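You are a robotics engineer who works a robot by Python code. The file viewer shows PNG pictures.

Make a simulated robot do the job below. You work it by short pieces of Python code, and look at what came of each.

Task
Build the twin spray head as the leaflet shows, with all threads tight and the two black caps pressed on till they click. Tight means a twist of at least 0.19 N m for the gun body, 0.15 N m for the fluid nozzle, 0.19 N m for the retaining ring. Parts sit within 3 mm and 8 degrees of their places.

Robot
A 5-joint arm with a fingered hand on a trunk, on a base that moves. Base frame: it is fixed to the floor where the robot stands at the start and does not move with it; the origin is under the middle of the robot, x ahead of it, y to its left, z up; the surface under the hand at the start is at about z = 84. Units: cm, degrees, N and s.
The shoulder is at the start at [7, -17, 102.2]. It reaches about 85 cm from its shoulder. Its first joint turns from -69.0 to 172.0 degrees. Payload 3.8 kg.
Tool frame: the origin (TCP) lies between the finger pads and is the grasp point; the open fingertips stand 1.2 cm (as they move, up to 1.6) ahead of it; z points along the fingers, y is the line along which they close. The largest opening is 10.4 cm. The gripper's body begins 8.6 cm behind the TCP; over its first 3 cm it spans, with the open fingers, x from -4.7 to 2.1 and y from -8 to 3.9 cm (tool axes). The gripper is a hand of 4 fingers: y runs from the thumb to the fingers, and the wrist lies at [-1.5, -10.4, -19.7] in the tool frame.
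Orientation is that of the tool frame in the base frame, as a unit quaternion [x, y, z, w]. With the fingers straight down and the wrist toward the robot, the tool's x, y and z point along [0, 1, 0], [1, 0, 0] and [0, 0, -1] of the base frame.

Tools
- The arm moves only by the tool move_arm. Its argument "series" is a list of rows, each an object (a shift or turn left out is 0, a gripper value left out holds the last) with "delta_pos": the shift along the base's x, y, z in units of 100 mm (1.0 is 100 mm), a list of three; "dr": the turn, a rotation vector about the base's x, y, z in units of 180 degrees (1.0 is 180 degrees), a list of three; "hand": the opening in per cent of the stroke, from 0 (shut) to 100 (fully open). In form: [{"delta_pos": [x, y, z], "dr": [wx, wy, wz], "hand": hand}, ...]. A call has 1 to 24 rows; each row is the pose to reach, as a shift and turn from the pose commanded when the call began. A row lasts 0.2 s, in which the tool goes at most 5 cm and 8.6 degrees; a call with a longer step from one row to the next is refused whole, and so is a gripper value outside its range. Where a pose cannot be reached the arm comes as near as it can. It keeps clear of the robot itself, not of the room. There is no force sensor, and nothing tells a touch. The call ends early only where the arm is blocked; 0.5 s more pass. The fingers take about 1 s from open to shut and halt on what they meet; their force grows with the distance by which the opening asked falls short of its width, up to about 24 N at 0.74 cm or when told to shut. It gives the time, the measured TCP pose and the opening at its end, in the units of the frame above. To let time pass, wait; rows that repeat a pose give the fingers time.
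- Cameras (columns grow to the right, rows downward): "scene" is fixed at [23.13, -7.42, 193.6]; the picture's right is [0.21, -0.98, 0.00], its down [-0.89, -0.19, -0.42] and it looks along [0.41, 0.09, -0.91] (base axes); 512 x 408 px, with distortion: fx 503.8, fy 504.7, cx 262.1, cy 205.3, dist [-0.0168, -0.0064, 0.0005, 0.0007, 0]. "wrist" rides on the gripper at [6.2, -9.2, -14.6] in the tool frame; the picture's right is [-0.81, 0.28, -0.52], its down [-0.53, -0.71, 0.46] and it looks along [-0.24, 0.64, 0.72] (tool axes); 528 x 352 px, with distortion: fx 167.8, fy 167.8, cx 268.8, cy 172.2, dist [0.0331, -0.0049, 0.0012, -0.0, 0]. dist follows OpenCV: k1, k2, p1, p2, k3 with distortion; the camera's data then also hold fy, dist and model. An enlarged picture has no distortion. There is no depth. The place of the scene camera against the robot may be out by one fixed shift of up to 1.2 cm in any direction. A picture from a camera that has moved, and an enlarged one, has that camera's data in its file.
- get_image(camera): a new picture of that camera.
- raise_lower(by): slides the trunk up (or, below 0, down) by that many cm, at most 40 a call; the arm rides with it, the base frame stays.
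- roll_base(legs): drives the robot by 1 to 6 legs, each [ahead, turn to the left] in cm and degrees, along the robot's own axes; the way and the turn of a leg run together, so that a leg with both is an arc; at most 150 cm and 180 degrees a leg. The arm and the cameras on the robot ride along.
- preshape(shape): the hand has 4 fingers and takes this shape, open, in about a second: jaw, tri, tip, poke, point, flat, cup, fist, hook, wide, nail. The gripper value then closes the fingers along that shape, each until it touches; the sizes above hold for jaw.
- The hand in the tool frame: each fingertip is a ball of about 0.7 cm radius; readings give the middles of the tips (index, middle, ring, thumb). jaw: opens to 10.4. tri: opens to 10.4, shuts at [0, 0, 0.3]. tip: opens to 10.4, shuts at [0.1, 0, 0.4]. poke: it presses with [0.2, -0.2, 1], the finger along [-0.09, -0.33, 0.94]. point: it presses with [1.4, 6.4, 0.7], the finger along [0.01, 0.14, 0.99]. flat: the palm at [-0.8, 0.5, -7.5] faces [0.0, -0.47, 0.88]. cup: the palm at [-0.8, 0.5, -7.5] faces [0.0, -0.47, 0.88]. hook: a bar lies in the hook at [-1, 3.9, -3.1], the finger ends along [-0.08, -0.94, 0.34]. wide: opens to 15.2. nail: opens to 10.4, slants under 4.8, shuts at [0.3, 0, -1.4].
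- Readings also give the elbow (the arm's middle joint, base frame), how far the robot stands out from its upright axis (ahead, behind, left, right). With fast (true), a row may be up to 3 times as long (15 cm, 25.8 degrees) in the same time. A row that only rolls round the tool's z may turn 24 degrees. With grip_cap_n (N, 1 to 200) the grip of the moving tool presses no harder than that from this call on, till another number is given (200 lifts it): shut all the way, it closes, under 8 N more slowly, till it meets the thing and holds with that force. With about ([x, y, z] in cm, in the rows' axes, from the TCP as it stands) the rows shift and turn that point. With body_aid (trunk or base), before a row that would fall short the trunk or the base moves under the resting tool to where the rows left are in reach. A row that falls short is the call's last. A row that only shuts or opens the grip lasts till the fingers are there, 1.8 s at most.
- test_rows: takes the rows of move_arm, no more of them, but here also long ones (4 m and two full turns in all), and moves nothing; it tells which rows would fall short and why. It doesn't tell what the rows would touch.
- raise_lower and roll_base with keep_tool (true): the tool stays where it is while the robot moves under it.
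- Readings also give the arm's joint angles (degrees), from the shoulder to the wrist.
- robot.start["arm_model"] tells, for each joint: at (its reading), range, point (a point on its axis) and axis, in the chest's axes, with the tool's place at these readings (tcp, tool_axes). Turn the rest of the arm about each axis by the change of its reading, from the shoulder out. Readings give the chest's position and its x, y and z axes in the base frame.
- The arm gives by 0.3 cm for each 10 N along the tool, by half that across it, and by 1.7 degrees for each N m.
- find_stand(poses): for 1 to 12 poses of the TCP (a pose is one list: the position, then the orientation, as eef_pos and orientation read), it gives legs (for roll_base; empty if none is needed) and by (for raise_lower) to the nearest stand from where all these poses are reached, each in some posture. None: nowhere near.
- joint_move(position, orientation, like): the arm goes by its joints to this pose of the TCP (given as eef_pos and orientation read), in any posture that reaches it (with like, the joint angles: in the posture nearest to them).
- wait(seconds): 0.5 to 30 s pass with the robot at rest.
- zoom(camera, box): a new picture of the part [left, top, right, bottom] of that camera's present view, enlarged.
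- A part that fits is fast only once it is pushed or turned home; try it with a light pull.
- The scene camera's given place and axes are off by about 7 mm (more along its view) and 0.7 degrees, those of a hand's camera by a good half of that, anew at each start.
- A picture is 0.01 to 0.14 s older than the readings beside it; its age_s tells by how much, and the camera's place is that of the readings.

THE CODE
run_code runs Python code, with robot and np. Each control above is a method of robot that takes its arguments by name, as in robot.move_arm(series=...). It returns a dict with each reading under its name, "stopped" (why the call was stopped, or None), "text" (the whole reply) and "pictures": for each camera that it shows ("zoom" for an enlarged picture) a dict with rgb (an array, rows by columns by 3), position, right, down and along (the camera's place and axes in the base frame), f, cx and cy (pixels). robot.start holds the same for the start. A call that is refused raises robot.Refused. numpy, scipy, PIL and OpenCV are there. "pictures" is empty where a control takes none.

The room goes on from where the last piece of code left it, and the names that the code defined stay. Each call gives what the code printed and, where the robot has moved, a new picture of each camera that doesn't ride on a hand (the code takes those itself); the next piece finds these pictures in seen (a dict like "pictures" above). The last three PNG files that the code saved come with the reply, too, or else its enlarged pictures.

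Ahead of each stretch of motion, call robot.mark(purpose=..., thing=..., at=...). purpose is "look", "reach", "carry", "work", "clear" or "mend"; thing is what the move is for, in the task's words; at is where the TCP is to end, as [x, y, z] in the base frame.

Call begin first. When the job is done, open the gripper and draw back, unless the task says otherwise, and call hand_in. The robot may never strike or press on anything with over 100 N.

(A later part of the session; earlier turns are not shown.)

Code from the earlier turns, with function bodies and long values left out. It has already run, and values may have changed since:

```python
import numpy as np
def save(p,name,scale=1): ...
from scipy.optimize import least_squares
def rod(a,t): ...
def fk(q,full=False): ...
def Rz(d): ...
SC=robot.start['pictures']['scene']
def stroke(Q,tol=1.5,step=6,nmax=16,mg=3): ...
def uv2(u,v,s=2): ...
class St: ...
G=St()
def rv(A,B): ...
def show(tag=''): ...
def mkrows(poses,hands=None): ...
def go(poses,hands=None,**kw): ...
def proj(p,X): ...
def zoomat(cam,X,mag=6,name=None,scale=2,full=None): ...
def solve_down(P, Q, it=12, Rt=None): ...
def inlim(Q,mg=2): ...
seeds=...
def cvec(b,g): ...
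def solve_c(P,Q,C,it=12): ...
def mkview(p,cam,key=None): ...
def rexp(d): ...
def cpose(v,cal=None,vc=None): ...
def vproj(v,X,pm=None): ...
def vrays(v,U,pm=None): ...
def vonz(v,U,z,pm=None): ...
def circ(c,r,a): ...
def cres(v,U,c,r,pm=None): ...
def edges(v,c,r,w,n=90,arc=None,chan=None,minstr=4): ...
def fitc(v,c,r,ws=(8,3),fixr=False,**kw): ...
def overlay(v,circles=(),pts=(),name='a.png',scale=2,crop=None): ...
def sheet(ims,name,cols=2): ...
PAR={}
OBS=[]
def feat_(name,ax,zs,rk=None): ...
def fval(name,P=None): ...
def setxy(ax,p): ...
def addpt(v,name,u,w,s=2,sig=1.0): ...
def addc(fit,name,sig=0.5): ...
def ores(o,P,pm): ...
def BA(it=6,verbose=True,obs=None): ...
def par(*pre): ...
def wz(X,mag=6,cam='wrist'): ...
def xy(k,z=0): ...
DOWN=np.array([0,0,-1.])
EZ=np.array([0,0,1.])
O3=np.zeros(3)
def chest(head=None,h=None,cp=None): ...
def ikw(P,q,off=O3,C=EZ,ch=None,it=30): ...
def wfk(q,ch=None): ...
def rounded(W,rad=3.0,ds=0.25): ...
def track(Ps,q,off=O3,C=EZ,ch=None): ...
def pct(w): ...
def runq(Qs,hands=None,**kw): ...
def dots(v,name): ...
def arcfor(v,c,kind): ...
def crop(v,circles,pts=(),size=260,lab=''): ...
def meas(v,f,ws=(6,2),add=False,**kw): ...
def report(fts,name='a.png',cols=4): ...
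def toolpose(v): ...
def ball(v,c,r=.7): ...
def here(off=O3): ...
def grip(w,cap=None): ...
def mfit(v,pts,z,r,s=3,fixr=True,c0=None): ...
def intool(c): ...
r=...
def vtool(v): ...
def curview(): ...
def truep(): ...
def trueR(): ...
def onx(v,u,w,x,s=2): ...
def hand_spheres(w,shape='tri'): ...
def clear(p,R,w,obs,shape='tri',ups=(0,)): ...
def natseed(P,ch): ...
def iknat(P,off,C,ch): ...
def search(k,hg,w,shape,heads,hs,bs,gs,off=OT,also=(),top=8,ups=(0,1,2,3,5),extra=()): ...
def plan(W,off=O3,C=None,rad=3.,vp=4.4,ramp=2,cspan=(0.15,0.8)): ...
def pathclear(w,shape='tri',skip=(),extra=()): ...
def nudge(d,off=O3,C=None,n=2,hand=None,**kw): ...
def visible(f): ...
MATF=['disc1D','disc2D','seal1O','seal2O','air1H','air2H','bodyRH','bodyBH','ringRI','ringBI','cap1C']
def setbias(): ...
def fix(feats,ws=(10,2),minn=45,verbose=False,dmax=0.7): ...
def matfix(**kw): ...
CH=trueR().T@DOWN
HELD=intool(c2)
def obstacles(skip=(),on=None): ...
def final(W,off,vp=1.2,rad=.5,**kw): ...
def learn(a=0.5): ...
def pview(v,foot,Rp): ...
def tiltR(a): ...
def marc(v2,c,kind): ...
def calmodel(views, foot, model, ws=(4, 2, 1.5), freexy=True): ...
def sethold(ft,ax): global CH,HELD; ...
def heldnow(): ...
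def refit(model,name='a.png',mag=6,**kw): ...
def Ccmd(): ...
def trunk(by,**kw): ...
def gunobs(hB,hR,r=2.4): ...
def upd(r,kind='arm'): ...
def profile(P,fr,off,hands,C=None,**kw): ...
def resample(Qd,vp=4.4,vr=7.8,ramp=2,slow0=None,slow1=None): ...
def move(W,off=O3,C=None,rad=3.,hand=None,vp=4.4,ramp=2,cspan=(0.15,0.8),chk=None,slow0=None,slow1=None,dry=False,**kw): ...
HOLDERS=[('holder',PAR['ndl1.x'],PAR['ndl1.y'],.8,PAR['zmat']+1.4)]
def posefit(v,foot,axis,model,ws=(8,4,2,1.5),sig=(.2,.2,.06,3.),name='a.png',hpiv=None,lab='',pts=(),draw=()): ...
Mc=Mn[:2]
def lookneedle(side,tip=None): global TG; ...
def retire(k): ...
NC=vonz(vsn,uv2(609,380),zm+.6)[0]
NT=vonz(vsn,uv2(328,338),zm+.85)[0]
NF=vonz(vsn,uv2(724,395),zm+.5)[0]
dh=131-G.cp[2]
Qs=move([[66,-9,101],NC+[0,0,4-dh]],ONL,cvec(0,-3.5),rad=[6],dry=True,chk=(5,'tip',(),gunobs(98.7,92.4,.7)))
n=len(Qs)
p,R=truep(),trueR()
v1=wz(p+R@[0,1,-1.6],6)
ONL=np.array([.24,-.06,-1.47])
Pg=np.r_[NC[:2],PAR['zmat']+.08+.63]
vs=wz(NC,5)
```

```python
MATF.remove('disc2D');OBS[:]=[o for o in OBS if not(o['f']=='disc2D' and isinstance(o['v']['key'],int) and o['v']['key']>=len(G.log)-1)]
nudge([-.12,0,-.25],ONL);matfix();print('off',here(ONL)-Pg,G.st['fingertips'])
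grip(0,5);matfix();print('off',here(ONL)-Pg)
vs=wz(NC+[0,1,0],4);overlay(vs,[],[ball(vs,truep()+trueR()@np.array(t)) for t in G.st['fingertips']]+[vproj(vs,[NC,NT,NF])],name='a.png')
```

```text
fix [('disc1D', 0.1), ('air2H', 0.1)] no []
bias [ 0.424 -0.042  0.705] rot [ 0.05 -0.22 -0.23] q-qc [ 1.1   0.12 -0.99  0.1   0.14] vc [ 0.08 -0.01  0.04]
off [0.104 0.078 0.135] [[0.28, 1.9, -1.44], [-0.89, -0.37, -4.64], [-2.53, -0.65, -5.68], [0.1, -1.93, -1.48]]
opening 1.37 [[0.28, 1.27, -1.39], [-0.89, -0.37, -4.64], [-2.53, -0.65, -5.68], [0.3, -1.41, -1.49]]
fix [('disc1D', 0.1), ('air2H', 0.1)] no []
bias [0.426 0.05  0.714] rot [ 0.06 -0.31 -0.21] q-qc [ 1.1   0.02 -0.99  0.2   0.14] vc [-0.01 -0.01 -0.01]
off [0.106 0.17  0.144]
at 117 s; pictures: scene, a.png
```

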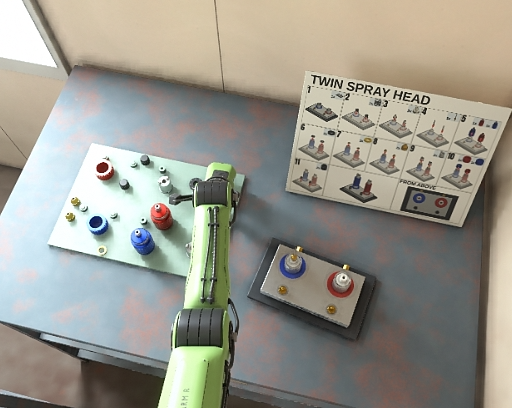

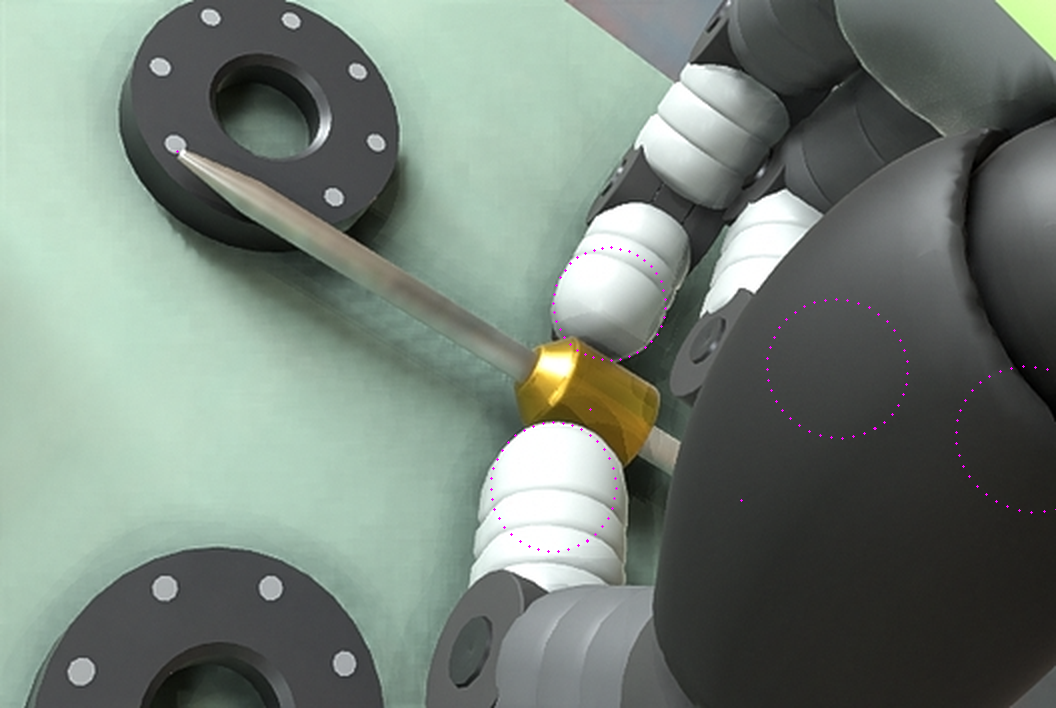

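```python
P0=G.cmd[0].copy();C=G.cmd[1].T@DOWN
Qs=track([P0+[0,0,dz] for dz in(.15,.3,.35,.6,1.2,1.9,2.3)],G.qc,O3,C);runq(Qs);print(G.st['opening'],G.st['fingertips'])
matfix()
vs=wz(truep()+trueR()@[1,0,-1.4],4);overlay(vs,[],[ball(vs,truep()+trueR()@np.array(t)) for t in G.st['fingertips']],name='a.png')
```

```text
0.75 [[0.27, 0.98, -1.32], [-0.74, -0.27, -5.72], [-2.51, -0.49, -6.39], [0.35, -1.3, -1.46]]
fix [('disc1D', 0.1), ('air2H', 0.2)] no ['cap1C']
bias [ 0.205 -0.053  0.229] rot [-0.11  0.14 -0.17] q-qc [ 0.59  0.07 -0.71  0.14  0.04] vc [ 0.05  0.09 -0.02]
at 119 s; pictures: scene, a.png
```

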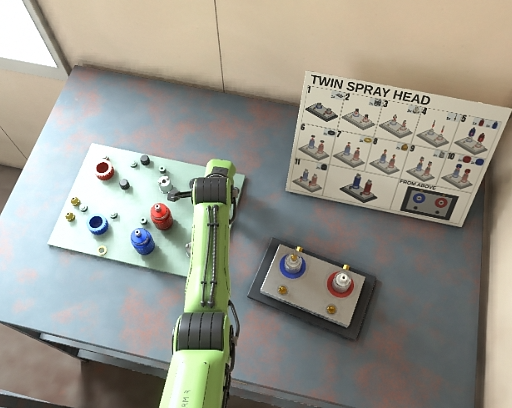

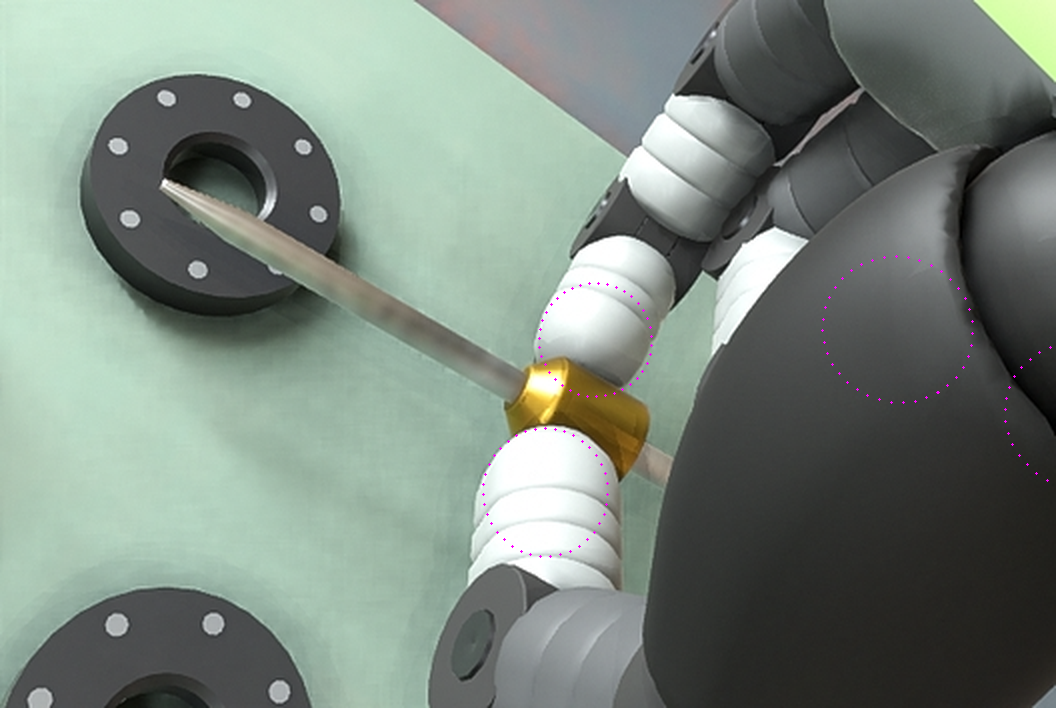

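```python
def tiltR(a):
    a=np.array(a,float)/np.linalg.norm(a);k=np.cross(EZ,a);s=np.linalg.norm(k);return np.eye(3) if s<1e-9 else rod(k/s,np.arctan2(s,a[2]))
import inspect
def posefit(v,foot,axis,model,ws=(8,4,2,1.5),sig=(.2,.2,.06,3.),name='a.png',hpiv=None,lab='',pts=(),draw=()):
    foot=np.array(foot,float);R=tiltR(axis);hp=np.mean([m[0] for m in model]) if hpiv is None else hpiv;piv=foot+R@[0,0,hp]
    def pose(x):
        Rn=R@rexp([x[3],x[4],0]);return piv+x[:3]-Rn@[0,0,hp],Rn
    x=np.zeros(5);S=np.array([sig[0],sig[1],sig[2],sig[3],sig[3]])
    def fp(x):
        ft,Rn=pose(x);return np.concatenate([(vproj(t[2] if len(t)>2 else v,ft+Rn[:,2]*t[0])[0]-uv2(*t[1]))/0.5 for t in pts]) if pts else np.zeros(0)
    if pts: x=least_squares(lambda x:np.r_[fp(x),x/S],x,x_scale=[.1,.1,.1,3,3]).x
    for w in ws:
        v2=pview(v,*pose(x))
        E=[edges(v2,np.array([0,0,m[0]]),m[1],w,60,marc(v2,np.array([0,0,m[0]]),m[2]),m[3]) for m in model]
        def f(x):
            v2=pview(v,*pose(x));return np.concatenate([cres(v2,e,np.array([0,0,m[0]]),m[1]) for e,m in zip(E,model) if len(e)>2])
        fs=max(0.4,w/5)
        x=least_squares(lambda x:np.r_[(lambda r:np.sign(r)*np.sqrt(np.log1p((r/fs)**2)))(f(x))*0.5,fp(x),x/S],x,x_scale=[.1,.1,.1,3,3]).x
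    ft,Rn=pose(x);v2=pview(v,ft,Rn);inl=[e[abs(cres(v2,e,np.array([0,0,m[0]]),m[1]))<0.8] if len(e)>2 else e[:0] for e,m in zip(E,model)] if ws else []
    print(lab,'moved',(ft-foot).round(3),'piv',x[:3].round(3),'axis',Rn[:,2].round(3),'tilt %.1f'%np.degrees(np.arccos(Rn[2,2])),'inliers',[len(e) for e in inl],(fp(x)/2).round(1))
    G.im=overlay(v2,[(np.array([0,0,m[0]]),m[1]) for m in list(model)+list(draw)],[e for e in inl if len(e)],name)
    return ft,Rn[:,2]
ax0=(NT-NF)/np.linalg.norm(NT-NF);pc=truep()+trueR()@[.31,-.16,-1.25]
ft,ax=posefit(vs,pc-ax0*2.6,ax0,Mc,ws=(4,2,1.5),sig=(.08,.15,.1,3),hpiv=2.6,pts=[(PAR['hndl'],(163,183))],draw=[(3.3,.25),(7.9,.08)]);sethold(ft,ax);print('pinch',intool(ft+ax*2.6))
def plate_obs():
    o=[];B,Rr=xy('B')[:2],xy('R')[:2];u=(Rr-B)/np.linalg.norm(Rr-B);n=np.array([u[1],-u[0]]);c=(B+Rr)/2+n*2.4*np.sign(n@(xy('pinB')[:2]-B))
    for s in(-5,0,5): o.append(('plate',*(c+u*s),6.6,PAR['zplate']));o.append(('black',*(c+u*s*1.3),9,PAR['zblack']))
    o+=[('pin',PAR[k+'.x'],PAR[k+'.y'],.9,PAR['zplate']+1.8) for k in('pinB','pinR')]
    o+=[('leaflet',81+i*2.2,y,3.5,86+i*6) for y in range(-44,0,4) for i in range(4)]
    return o+[('table',133,0,100,84.15)]+HOLDERS
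def fullclear(Qd,w,shape,extra,held=None,skip=()):
    obs=obstacles(skip)+plate_obs()+list(extra);O=np.array([o[1:] for o in obs]);best={}
    for n_,q in enumerate(Qd):
        p,R=wfk(q);S=hand_spheres(w,shape);X=p+S[:,:3]@R.T;rr=S[:,3]
        P=fk(q,True)[2];E,W=G.cp+G.cR@P[2],G.cp+G.cR@P[3];X=np.r_[X,[E+(W-E)*s for s in np.linspace(0,1,7)]];rr=np.r_[rr,[5.]*7]
        if held is not None: X=np.r_[X,[p+R@(HELD-CH*h) for h,r in held]];rr=np.r_[rr,[r for h,r in held]]
        dr=np.linalg.norm(X[:,None,:2]-O[None,:,:2],axis=2)-O[:,2];dz=X[:,2:]-O[:,3]
        d=(np.where((dr>0)&(dz>0),np.hypot(dr,dz),np.maximum(dr,dz))-rr[:,None]).min(0)
        for j in np.where(d<4)[0]:
            if d[j]<best.get(obs[j][0],(9,))[0]: best[obs[j][0]]=(round(float(d[j]),2),round(n_/len(Qd),2))
    return dict(sorted(best.items(),key=lambda t:t[1])[:6])
GO=[('needleB',PAR['B.x'],PAR['B.y'],.6,98.8),('sockB',PAR['B.x'],PAR['B.y'],1.9,90.8),('sockR',PAR['R.x'],PAR['R.y'],1.9,90.8),('stemR',PAR['R.x'],PAR['R.y'],.7,92.4)]
zt=fval('stemR')[0][2];p0=here(HELD)
for W,cs in(([p0+[-1,0,10],[63,-2,105],xy('R',zt+7),xy('R',zt+1)],(.12,.8)),([p0+[-1,0,9],[53,2,100],[52,-13,98],xy('R',zt+3),xy('R',zt+1)],(.12,.75))):
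    try:
        Qs=move(W,HELD,CH,rad=5,cspan=cs,dry=True);print(len(Qs),G.dense[::len(G.dense)//8].round().tolist(),G.dense[-1].round());print(fullclear(G.dense[::3],1,'tip',GO,[(0,.2),(2.3,.6),(5,.2),(7.9,.2)]))
    except RuntimeError as e: print(e)
```

```text
moved [ 0.12   0.054 -0.071] piv [ 0.027  0.046 -0.052] axis [-0.101  0.994  0.051] tilt 87.1 inliers [35, 43] [0. 0.]
HELD [-2.249 -0.071 -1.217] CH [-1.     0.022 -0.008]
pinch [ 0.35  -0.129 -1.195]
rows 25
25 [[42.0, 2.0, 48.0, -53.0, 9.0], [41.0, 2.0, 63.0, -67.0, 9.0], [38.0, 5.0, 79.0, -79.0, 22.0], [29.0, 12.0, 97.0, -83.0, 56.0], [11.0, 23.0, 114.0, -65.0, 95.0], [-10.0, 49.0, 110.0, -18.0, 133.0], [-14.0, 56.0, 88.0, 24.0, 144.0], [-15.0, 56.0, 75.0, 40.0, 145.0], [-12.0, 48.0, 66.0, 41.0, 138.0]] [-12.  48.  66.  41. 138.]
{'table': (0.49, 0.0), 'stemR': (0.9, 0.99), 'seal1': (0.92, 0.0), 'sockR': (1.36, 0.99), 'disc1': (1.52, 0.0), 'disc2': (1.61, 0.0)}
rows 25
25 [[42.0, 2.0, 48.0, -53.0, 9.0], [40.0, 2.0, 65.0, -68.0, 9.0], [33.0, 5.0, 85.0, -81.0, 22.0], [19.0, 10.0, 107.0, -81.0, 56.0], [-5.0, 21.0, 123.0, -54.0, 95.0], [-24.0, 49.0, 111.0, 3.0, 130.0], [-23.0, 55.0, 91.0, 35.0, 140.0], [-21.0, 57.0, 78.0, 47.0, 143.0], [-14.0, 51.0, 69.0, 42.0, 140.0]] [-12.  48.  66.  41. 138.]
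{'table': (0.49, 0.0), 'stemR': (0.79, 0.99), 'seal1': (0.92, 0.0), 'sockR': (1.11, 0.99), 'disc1': (1.52, 0.0), 'disc2': (1.61, 0.0)}
at 119 s; pictures: a.png
```

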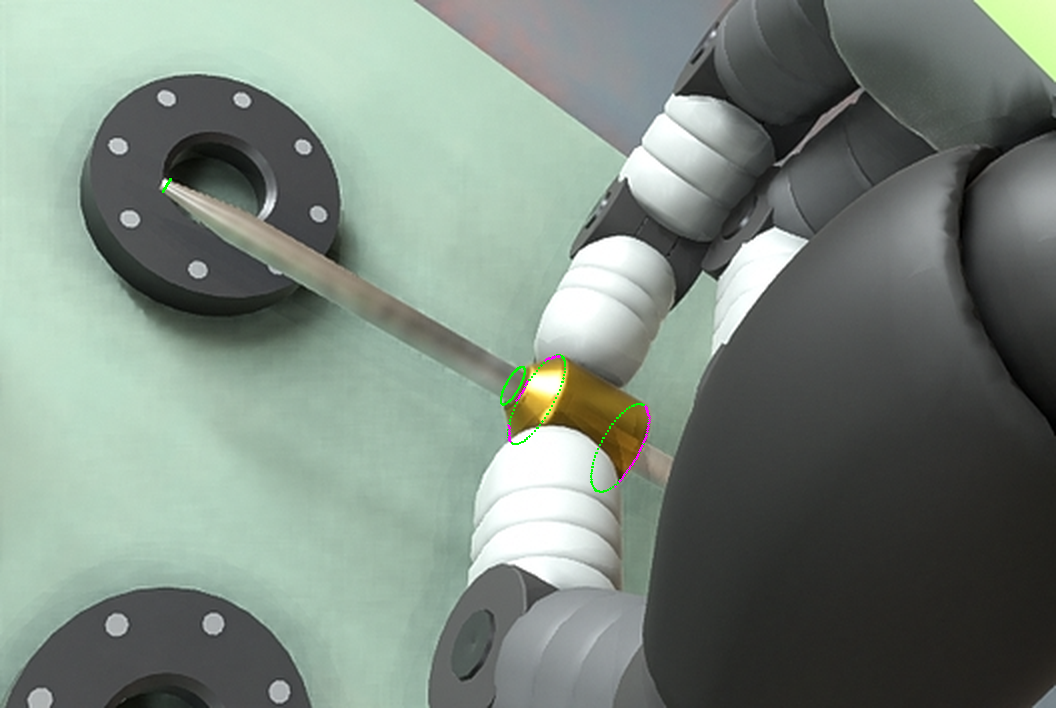

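```python
robot.mark(purpose='carry',thing='second needle',at=list(xy('R',95)))
G.bias=np.array([.15,-.05,.2]);p0=here(HELD)
plan([p0+[-1,0,10],[63,-2,105],xy('R',zt+7),xy('R',zt+1)],HELD,CH,5,cspan=(.12,.8));Qs=resample(G.dense,vp=4.7,vr=8.3);print(len(Qs))
print(robot.test_rows(series=mkrows([wfk(q) for q in Qs])[:24])['text'][:200])
runq(Qs);show();print(G.st['fingertips'])
save(robot.get_image(camera='wrist')['pictures']['wrist'],'b.png',2)
setbias();ft,ax=heldnow()
vs=wz(ft+ax*4.5,4);overlay(vs,[(ft+ax*h,r) for h,r in((1.73,.59),(2.96,.59),(7.93,.1))],name='a.png')
vc=mkview(zoomat('scene',xy('R',95),6,full=SC),'scene');overlay(vc,[fval('stemR'),fval('discR')]+[(ft+ax*h,r) for h,r in((0.1,.2),(2.96,.59),(7.93,.1))],name='c.png')
```

```text
23
every row is in reach
fingertips at the last pose, as now bent (base frame): [[58.5, -17.5, 95.9], [55.3, -20.7, 94.8], [54.8, -21.2, 93.1], [56.4, -16.5, 95.9]]
 t=124.1 p=[ 58.25 -16.04  95.71] yaw=-141.7 z=[0.451 0.893 0.01 ] open=0.72 q=[-12.   48.6  66.1  41.3 138.6] chest=[  1.077  16.595 131.065] head=13.21 | meas-fk [ 0.067 -0.091  0.051] [-0.04 -0.01  0.06] | meas-cmd [ 0.274 -0.369  0.288] [ 0.09 -0.07 -0.06]
[[0.33, 0.9, -1.4], [-0.74, -0.27, -5.72], [-2.51, -0.49, -6.39], [0.35, -1.3, -1.46]]
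bias [ 0.181 -0.179  0.407] rot [ 0.05 -0.14 -0.04] q-qc [ 0.34  0.26 -0.39  0.15  0.41] vc [0. 0. 0.]
at 124 s; pictures: scene, b.png, a.png, c.png
```

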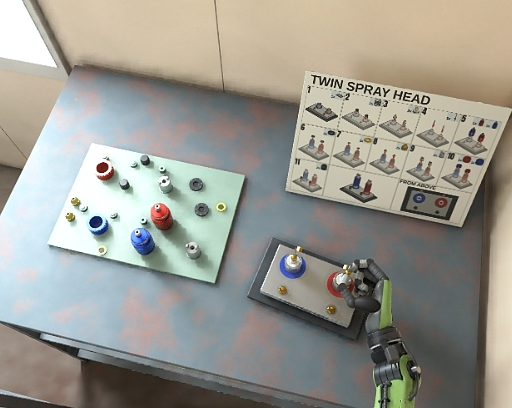

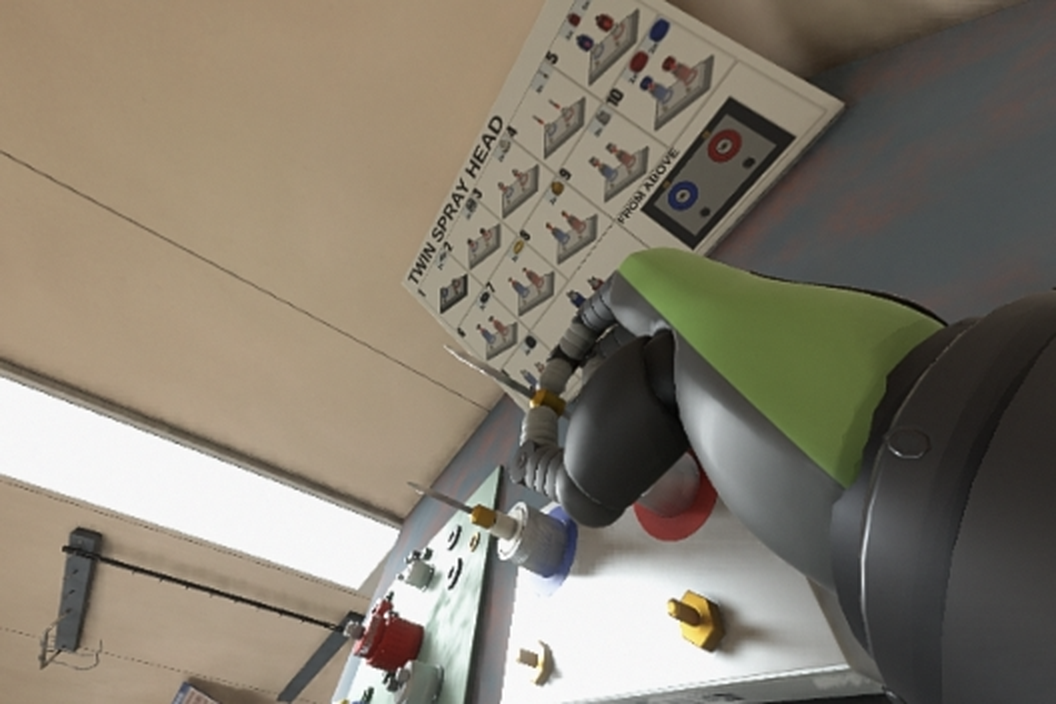

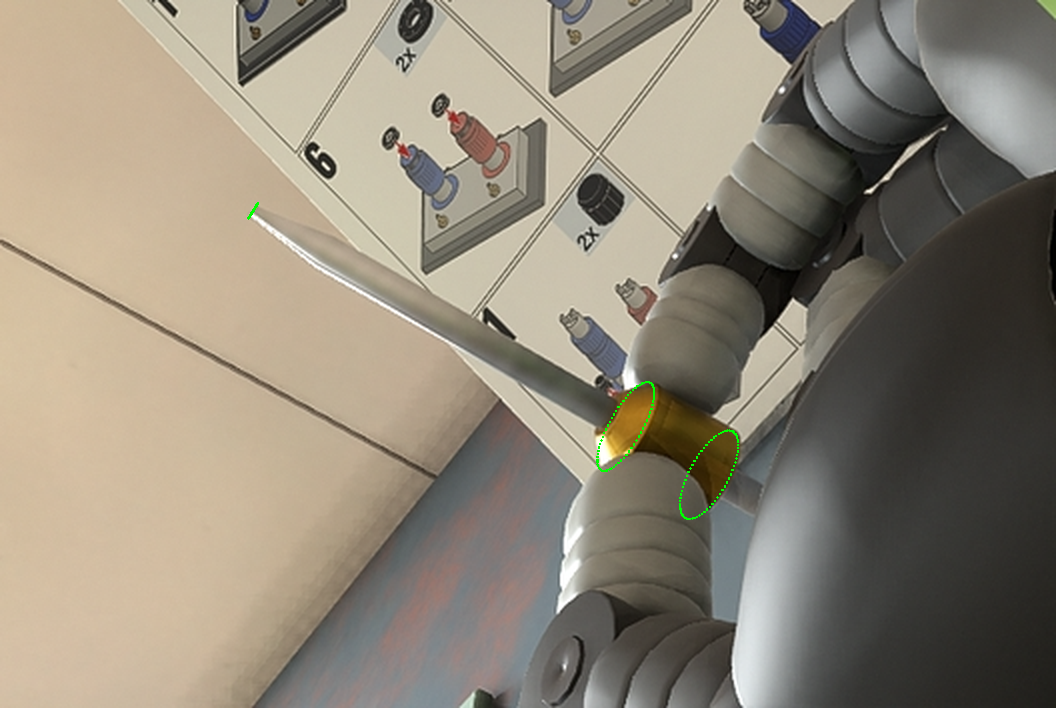

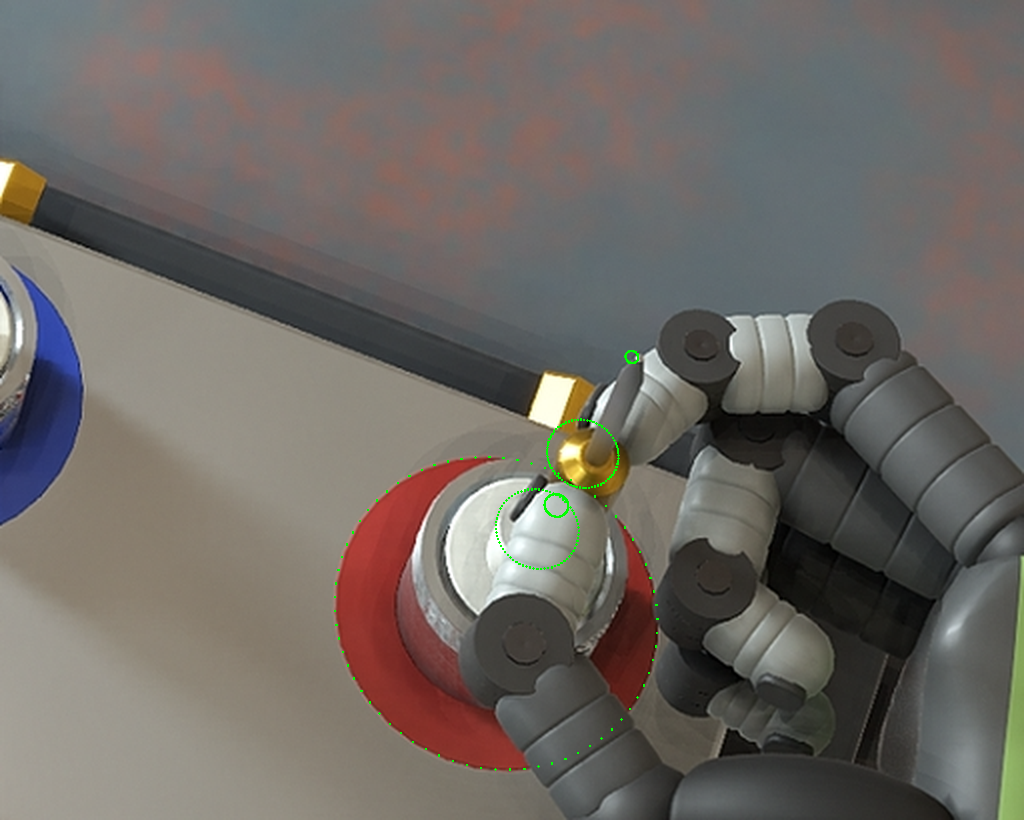

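```python
fix(['discR','discB'],minn=25,verbose=True)
vp=wz(fval('pinR')[0]);vq=wz(xy('B',93),4)
sheet([overlay(vp,[(fval('pinR')[0],.17),(fval('pinR')[0]-[0,0,.12],.3)],name=None),overlay(vq,[fval('discB'),fval('stemB'),(fval('pinB')[0],.17),(xy('B',98.7),.1)],name=None)],'a.png',1)
overlay(vc,name=None,scale=6).crop((1500,960,2100,1620)).save('b.png')
```

```text
discR [0.09 0.2 ] 0.012 37 0.24 ok
  discB [0.12 0.29] 0.038 56 0.28 ok
fix [('discR', 0.3), ('discB', 0.4)] no []
bias [ 0.228 -0.21   0.384] rot [ 0.03 -0.12 -0.07] q-qc [ 0.34  0.26 -0.39  0.15  0.41] vc [ 0.05 -0.03 -0.02]
at 124 s; pictures: a.png, b.png
```

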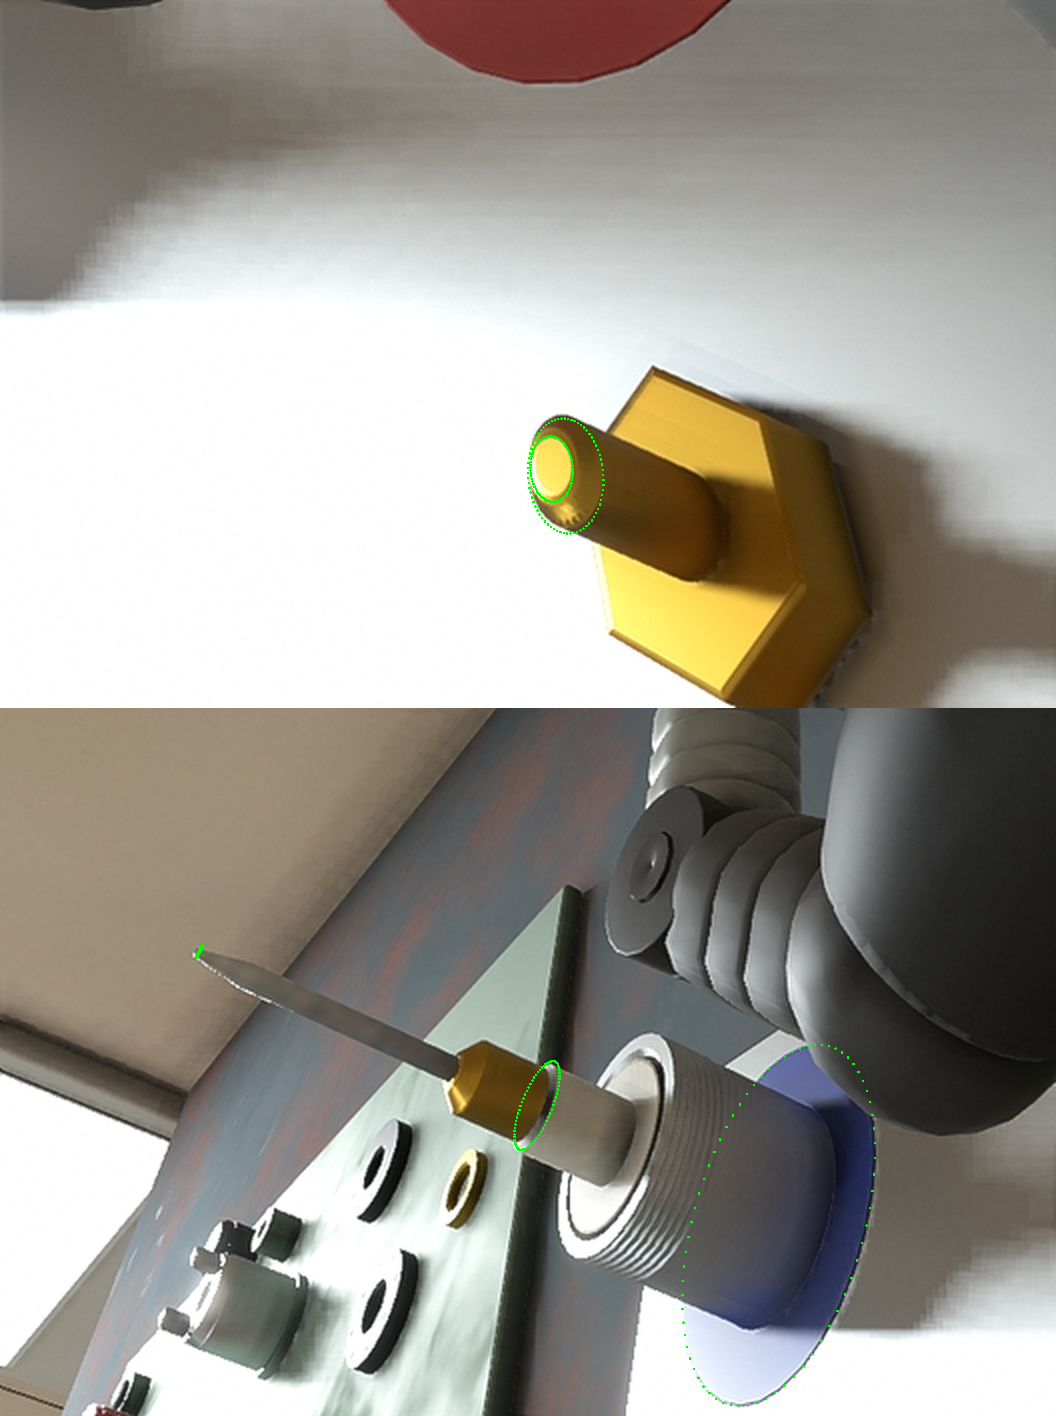

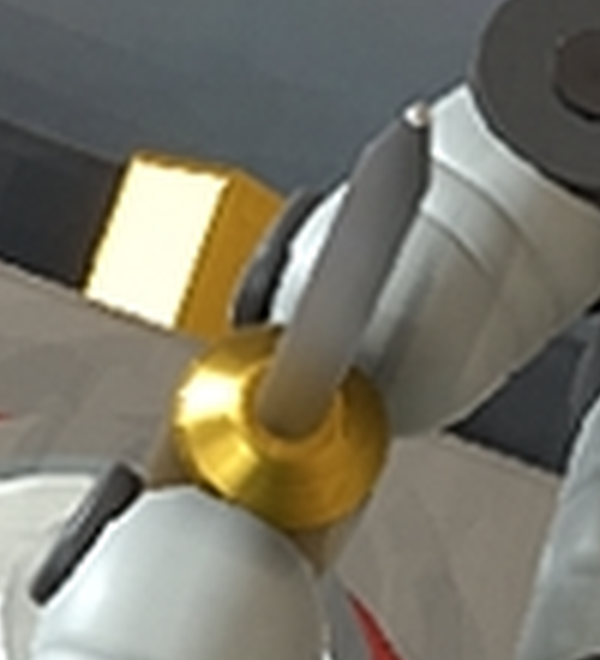

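```python
addpt(vp,'pinR',553,466);addpt(vq,'pinB' ,0,0) if False else None;BA(3,False);setbias()
ft,ax=heldnow()
ft,ax=posefit(vs,ft,ax,Mc,ws=(3,1.5),sig=(.15,.15,.1,3),hpiv=2.6,pts=[(PAR['hndl'],(252,210)),(PAR['hndl'],(639,358.7),vc),(2.96,(593.3,462.3),vc)],draw=[(7.9,.08)]);sethold(ft,ax)
f2,a2=posefit(vc,xy('R',fval('boreR')[0][2]-1.18),EZ,[[1.277,1.404,None,[-.33,-.33,-.33]]],sig=(.04,.04,.02,.3),ws=(2,1.5),name=None,lab='piston')
TG=np.r_[xy('R')[:2]+[.01,.01],fval('stemR')[0][2]+.02];print('foot-hole',ft-TG)
move([TG+[0,0,.5],TG+[0,0,0.05]],HELD,C=Ccmd(),vp=0.5,rad=.2,cspan=(0,.7))
fix(['discR','discB'],minn=25)
ft,ax=heldnow();print('foot-hole',ft-TG,ax)
vp=wz(fval('pinR')[0]);vs=wz(ft+ax*4.5,4)
sheet([overlay(vp,[(fval('pinR')[0],.17)],name=None),overlay(vs,[(ft+ax*h,r) for h,r in((1.73,.59),(2.96,.59),(7.93,.1))],name=None)],'a.png',1)
vc=mkview(zoomat('scene',xy('R',95),6,full=SC),'scene');im=overlay(vc,[(ft+ax*h,r) for h,r in((2.96,.59),(7.93,.1))],name=None,scale=6);im.crop((1400,960,2100,1720)).save('b.png')
```

```text
bias [ 0.226 -0.209  0.384] rot [ 0.03 -0.12 -0.07] q-qc [ 0.34  0.26 -0.39  0.15  0.41] vc [ 0.04 -0.03 -0.02]
 moved [-0.144 -0.176  0.023] piv [-0.105 -0.143  0.023] axis [0.013 0.012 1.   ] tilt 1.0 inliers [26, 45] [-0.8 -0.5 -0.1  0.1 -0.4 -0.8]
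HELD [-2.225 -0.121 -1.439] CH [-1.     0.015 -0.027]
piston moved [ 0.02  -0.027  0.002] piv [ 0.02  -0.027  0.002] axis [-0. -0.  1.] tilt 0.0 inliers [26] []
foot-hole [-0.077 -0.361  1.093]
fix [('discB', 0.3)] no ['discR']
bias [ 0.254 -0.085  0.223] rot [-0.05  0.29 -0.32] q-qc [ 0.22  0.04 -0.13 -0.46  0.11] vc [-0.    0.1   0.03]
foot-hole [ 0.01   0.126 -0.106] [0.007 0.001 1.   ]
at 125 s; pictures: scene, a.png, b.png
```

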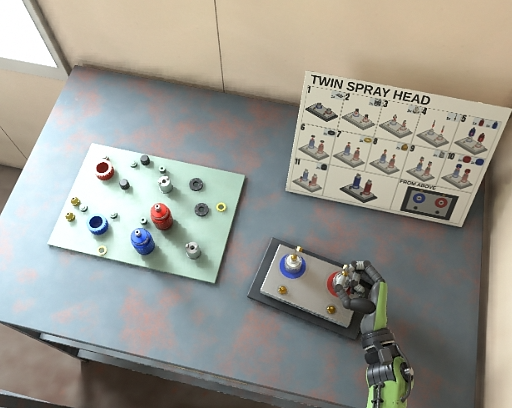

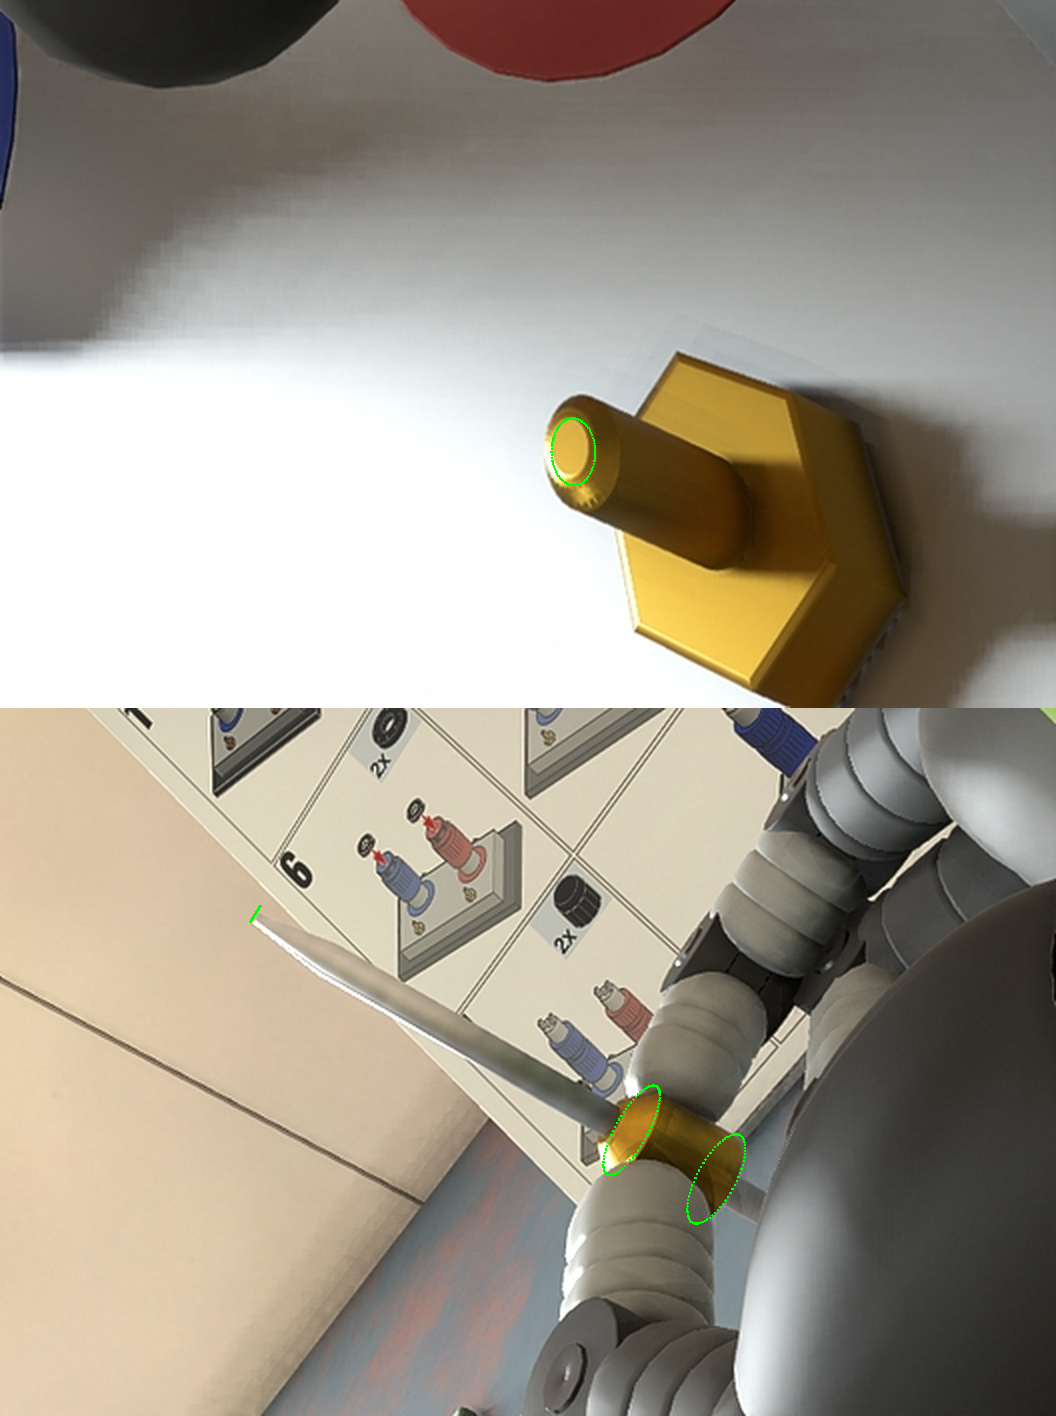

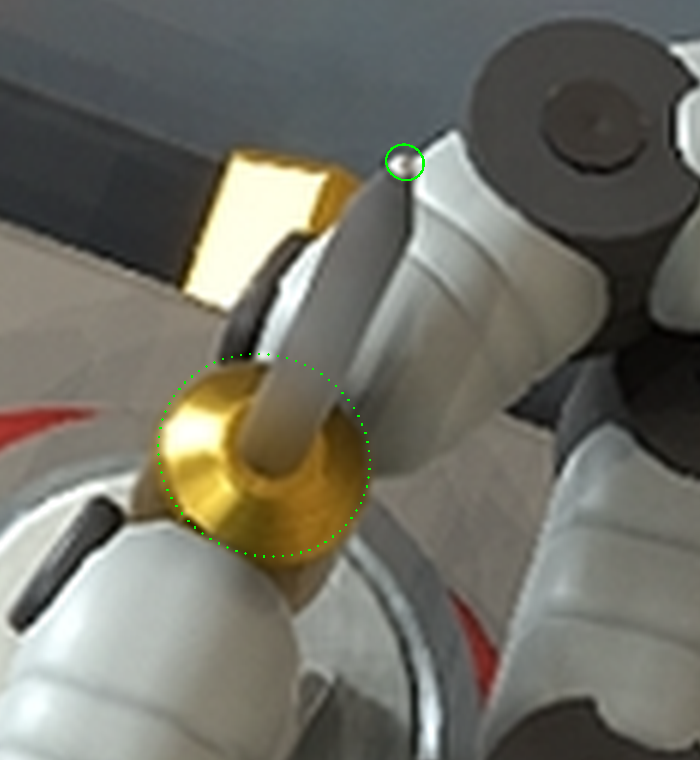

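```python
TG2=TG+[.03,0,0]
move([TG2+[0,0,-.2],TG2+[0,0,-0.9]],HELD,vp=0.35,rad=.05)
def sidecheck():
    global vs,vc
    fix(['discR','discB'],minn=25)
    ft,ax=heldnow();print('foot-hole',ft-TG,ax,G.st['fingertips'])
    vs=wz(ft+ax*4.5,4);overlay(vs,[(ft+ax*h,r) for h,r in((1.73,.59),(2.96,.59),(7.93,.1))],name='a.png')
    vc=mkview(zoomat('scene',xy('R',95),6,full=SC),'scene');im=overlay(vc,[(ft+ax*h,r) for h,r in((2.96,.59),(7.93,.1))],name=None,scale=6);im.crop((1400,1000,2100,1760)).save('b.png')
sidecheck()
```

```text
fix [('discR', 0.4), ('discB', 0.3)] no []
bias [ 0.147 -0.121  0.214] rot [0.02 0.33 0.18] q-qc [-0.11  0.57  0.53 -0.44  0.58] vc [ 0.   -0.01 -0.01]
foot-hole [-0.087 -0.037 -0.905] [0.008 0.    1.   ] [[0.33, 0.9, -1.4], [-0.74, -0.27, -5.72], [-2.51, -0.49, -6.39], [0.35, -1.3, -1.46]]
at 127 s; pictures: scene, a.png, b.png
```

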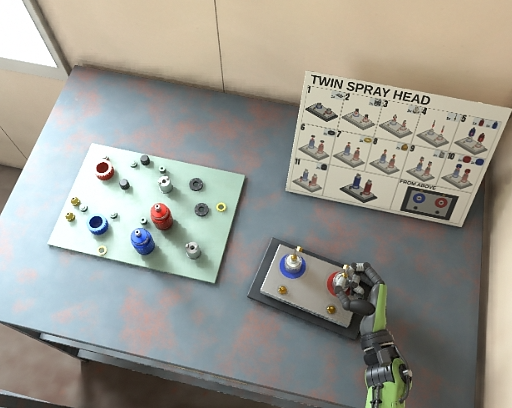

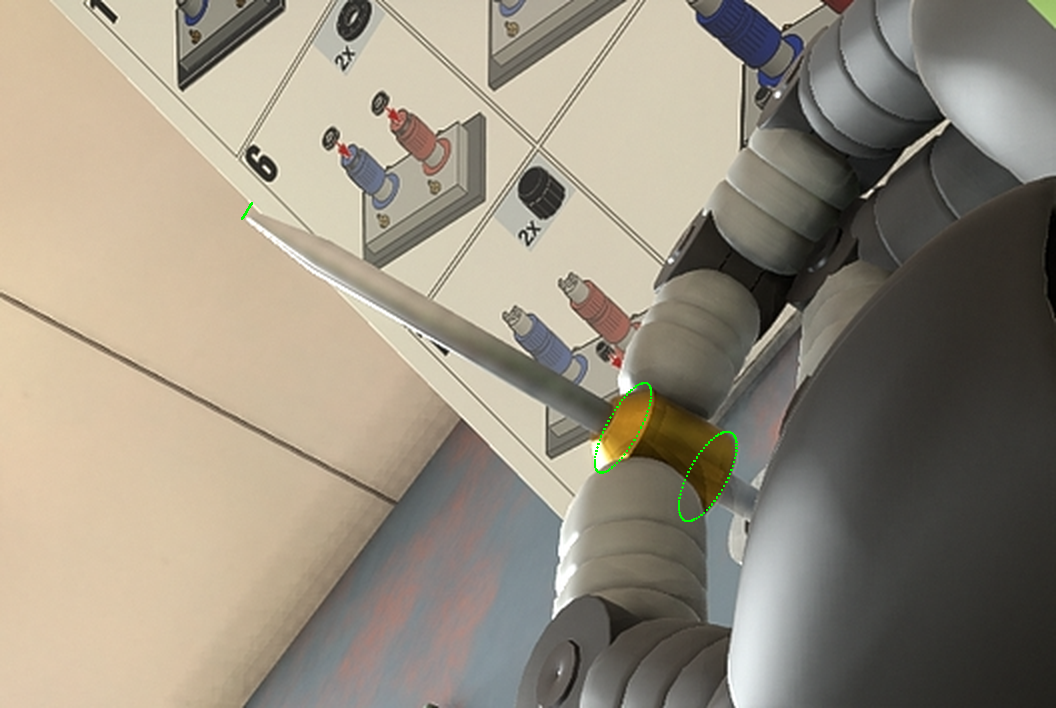

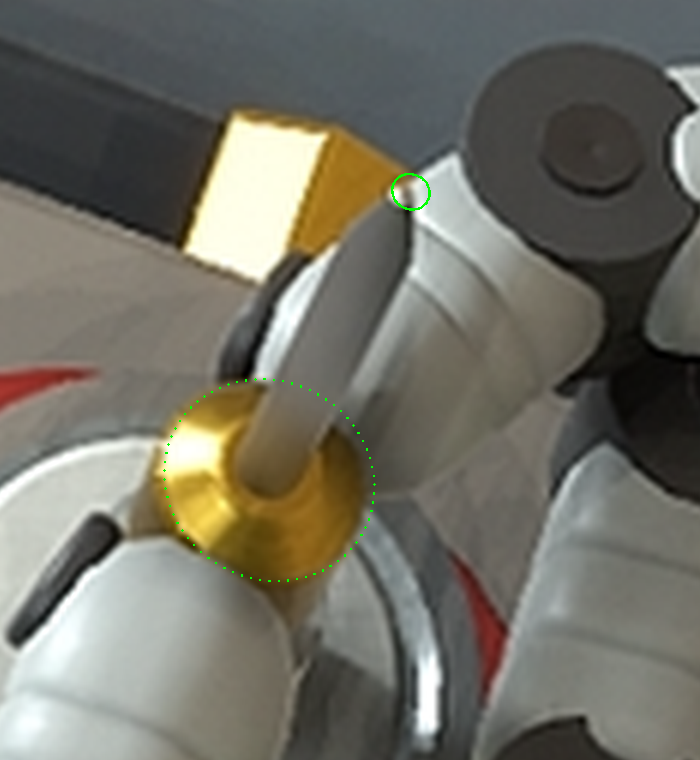

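```python
move([TG+[0,-.04,-1.45]],HELD,vp=0.35)
robot.mark(purpose='clear',thing='second needle',at=list(G.p+[-1.5,-3,6]))
grip(pct(2.8))
sidecheck()
```

```text
opening 2.77 [[0.28, 2.03, -1.39], [-0.87, -0.47, -4.84], [-2.58, -0.74, -5.6], [0.26, -2.2, -1.5]]
fix [('discR', 0.2), ('discB', 0.2)] no []
bias [ 0.122 -0.274  0.165] rot [-0.04  0.35  0.13] q-qc [-0.22  0.69  0.52 -0.54  0.69] vc [-0.04  0.15  0.11]
foot-hole [-0.036 -0.196 -1.494] [0.008 0.001 1.   ] [[0.28, 2.03, -1.39], [-0.87, -0.47, -4.84], [-2.58, -0.74, -5.6], [0.26, -2.2, -1.5]]
at 130 s; pictures: scene, a.png, b.png
```

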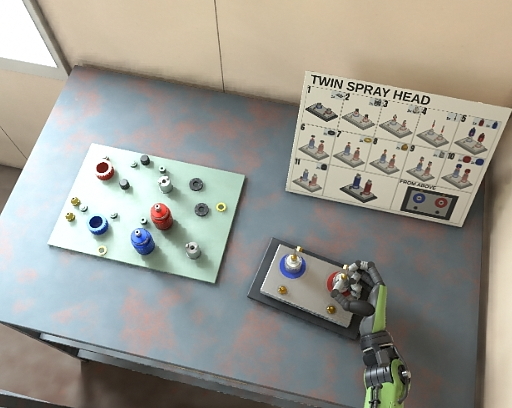

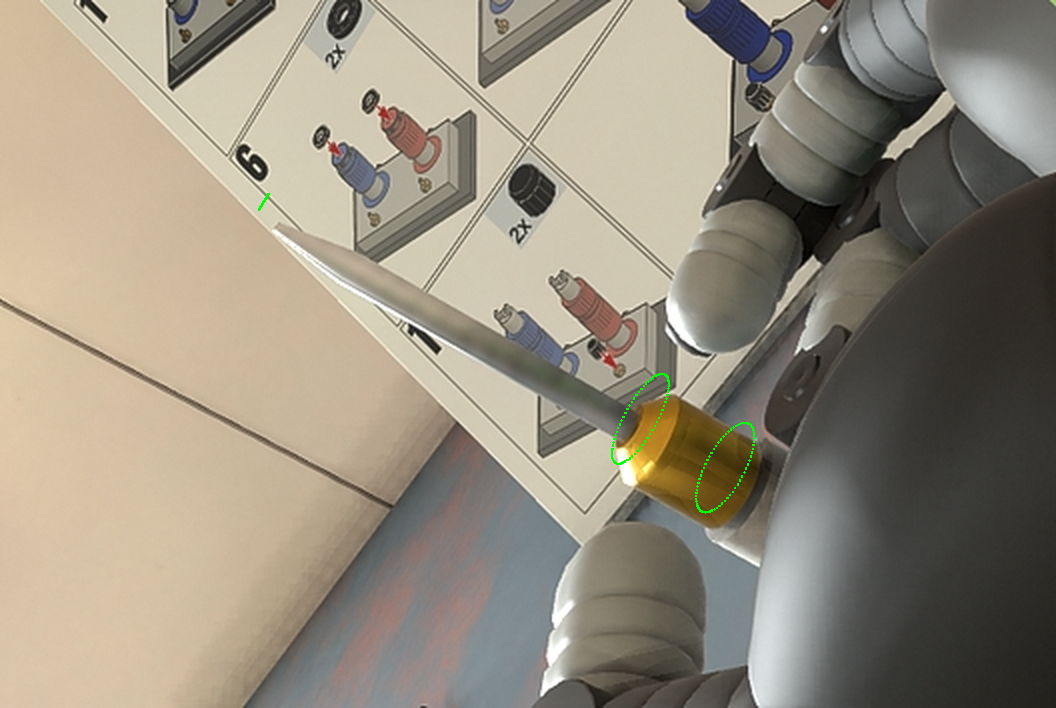

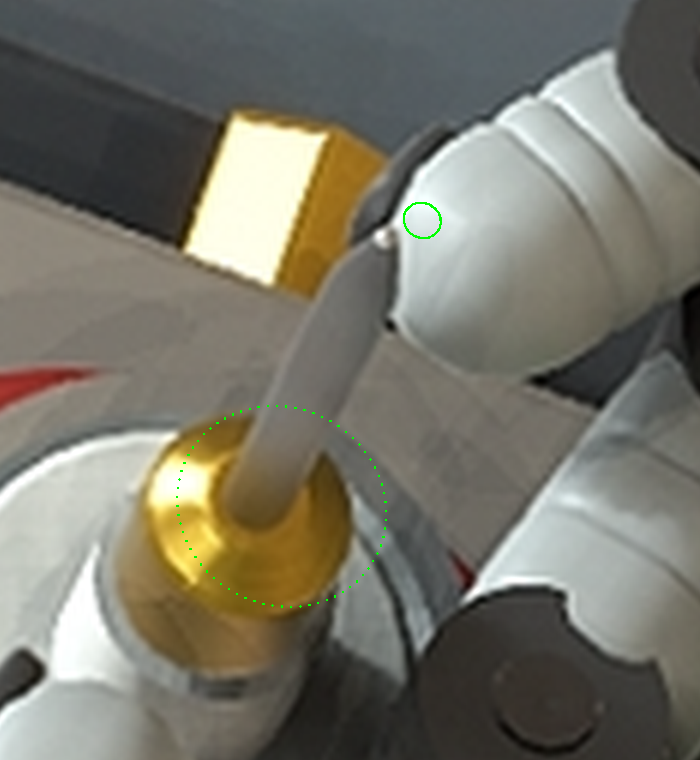

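```python
TL=[(b,g) for b in(-4,-2,0,2,4) for g in(-6,-3,0,3,6)]
def strokes(side,H,hz,tol=2.0,TL=TL):
    Pl=Rz(H).T@(xy(side)-[G.cp[0],G.cp[1],0]);Pl[2]=-hz
    P=np.tile(Pl,(len(TL)*4,1));C=np.array([cvec(*t) for t in TL]*4);Q=np.repeat(seeds[[0,1,2,3]],len(TL),0).astype(float)
    Q,e,yw=solve_c(P,Q,C,18);ok=(e<0.02)&inlim(Q,3)
    if not ok.any(): return []
    S=stroke(Q[ok],tol,5,26);T=np.array(TL*4)[ok]
    return sorted([(s.sum(),tuple(t),round(y+H),s,q) for s,t,y,q in zip(S,T,yw[ok],Q[ok])],key=lambda o:-o[0]+abs(o[1][0])+.5*abs(o[1][1]))
Hs=np.arange(14,45,2)
for side in'BR':
    print(side,'  H',' '.join('%3d'%h for h in Hs))
    for hz in(44,46,48,50,52,54):
        print('  hz',hz,' '.join('%3d'%(r[0][0] if (r:=strokes(side,H,hz)) else 0) for H in Hs))
search('bodyB',4.4,5.8,'tri',[G.head,22,30,36],[140,145],(0,),(0,5,10),top=14);
```

```text
B   H  14  16  18  20  22  24  26  28  30  32  34  36  38  40  42  44
  hz 44   5  10  10  10  10  15  25  25  25  25   5  10   0   0   0   0
  hz 46   5  10  10  10  10  15  40  35  35  35  30  10   0   0   0   0
  hz 48   0  10  10  10  10  15  30  50  50  50  55   0  35  10   0   0
  hz 50   0   5  10  10  10  10  20  65  65  65  65  65   0  35  35  10
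  hz 52   0   5  10  10  10  10  15  70  70  80  85  90   0   0  55  40
  hz 54   0   5  10  10  10  10  15  25  65  70  75  80 105   0  75  60
R   H  14  16  18  20  22  24  26  28  30  32  34  36  38  40  42  44
  hz 44  15  30  30  30  25  25   0   0   0   0   0   0   0   0   0   0
  hz 46  10  25  45  45  40  40   0  25   0   0   0   0   0   0   0   0
  hz 48  10  15  75  70  70  65  55   0  35  25   0   0   0   0   0   0
  hz 50  10  15  75  80  95  95  95   0   0  40  30  30   0   0   0   0
  hz 52  10  15  25  85  90  85 100  90   0   0  40  40  40  35  10   0
  hz 54  10  10  15  90  90  90  95 105   0   0   0  45  40  40  40  40
1.55 bodyR 13.2 140 0 0 34 [] [ 19. -13.  76. -60. -20.]
1.56 bodyR 13.2 145 0 0 32 [] [ 20. -12.  64. -49. -18.]
1.31 bodyR 22 140 0 0 29 [] [ 15.  -4.  83. -61.  -7.]
1.27 bodyR 22 145 0 0 28 [] [ 15.  -4.  73. -51.  -6.]
0.97 bodyR 30 140 0 0 24 [] [ 11.   4.  89. -63.   6.]
1.0 bodyR 30 145 0 0 25 [] [ 11.   3.  79. -53.   6.]
1.81 bodyR 13.2 140 0 5 41 [] [ 19. -13.  76. -60. -29.]
1.82 bodyR 13.2 145 0 5 39 [] [ 20. -12.  64. -49. -27.]
1.84 bodyR 22 140 0 5 36 [] [ 15.  -5.  83. -61. -16.]
1.85 bodyR 22 145 0 5 36 [] [ 15.  -5.  73. -51. -16.]
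1.64 bodyR 30 140 0 5 32 [] [ 11.   3.  89. -63.  -3.]
1.67 bodyR 30 145 0 5 32 [] [ 11.   3.  79. -53.  -3.]
1.38 bodyR 36 140 0 5 28 [] [  7.  10.  93. -64.   8.]
1.48 bodyR 36 145 0 5 30 [] [  7.   9.  83. -54.   6.]
at 130 s; pictures: none, as the robot has not moved
```

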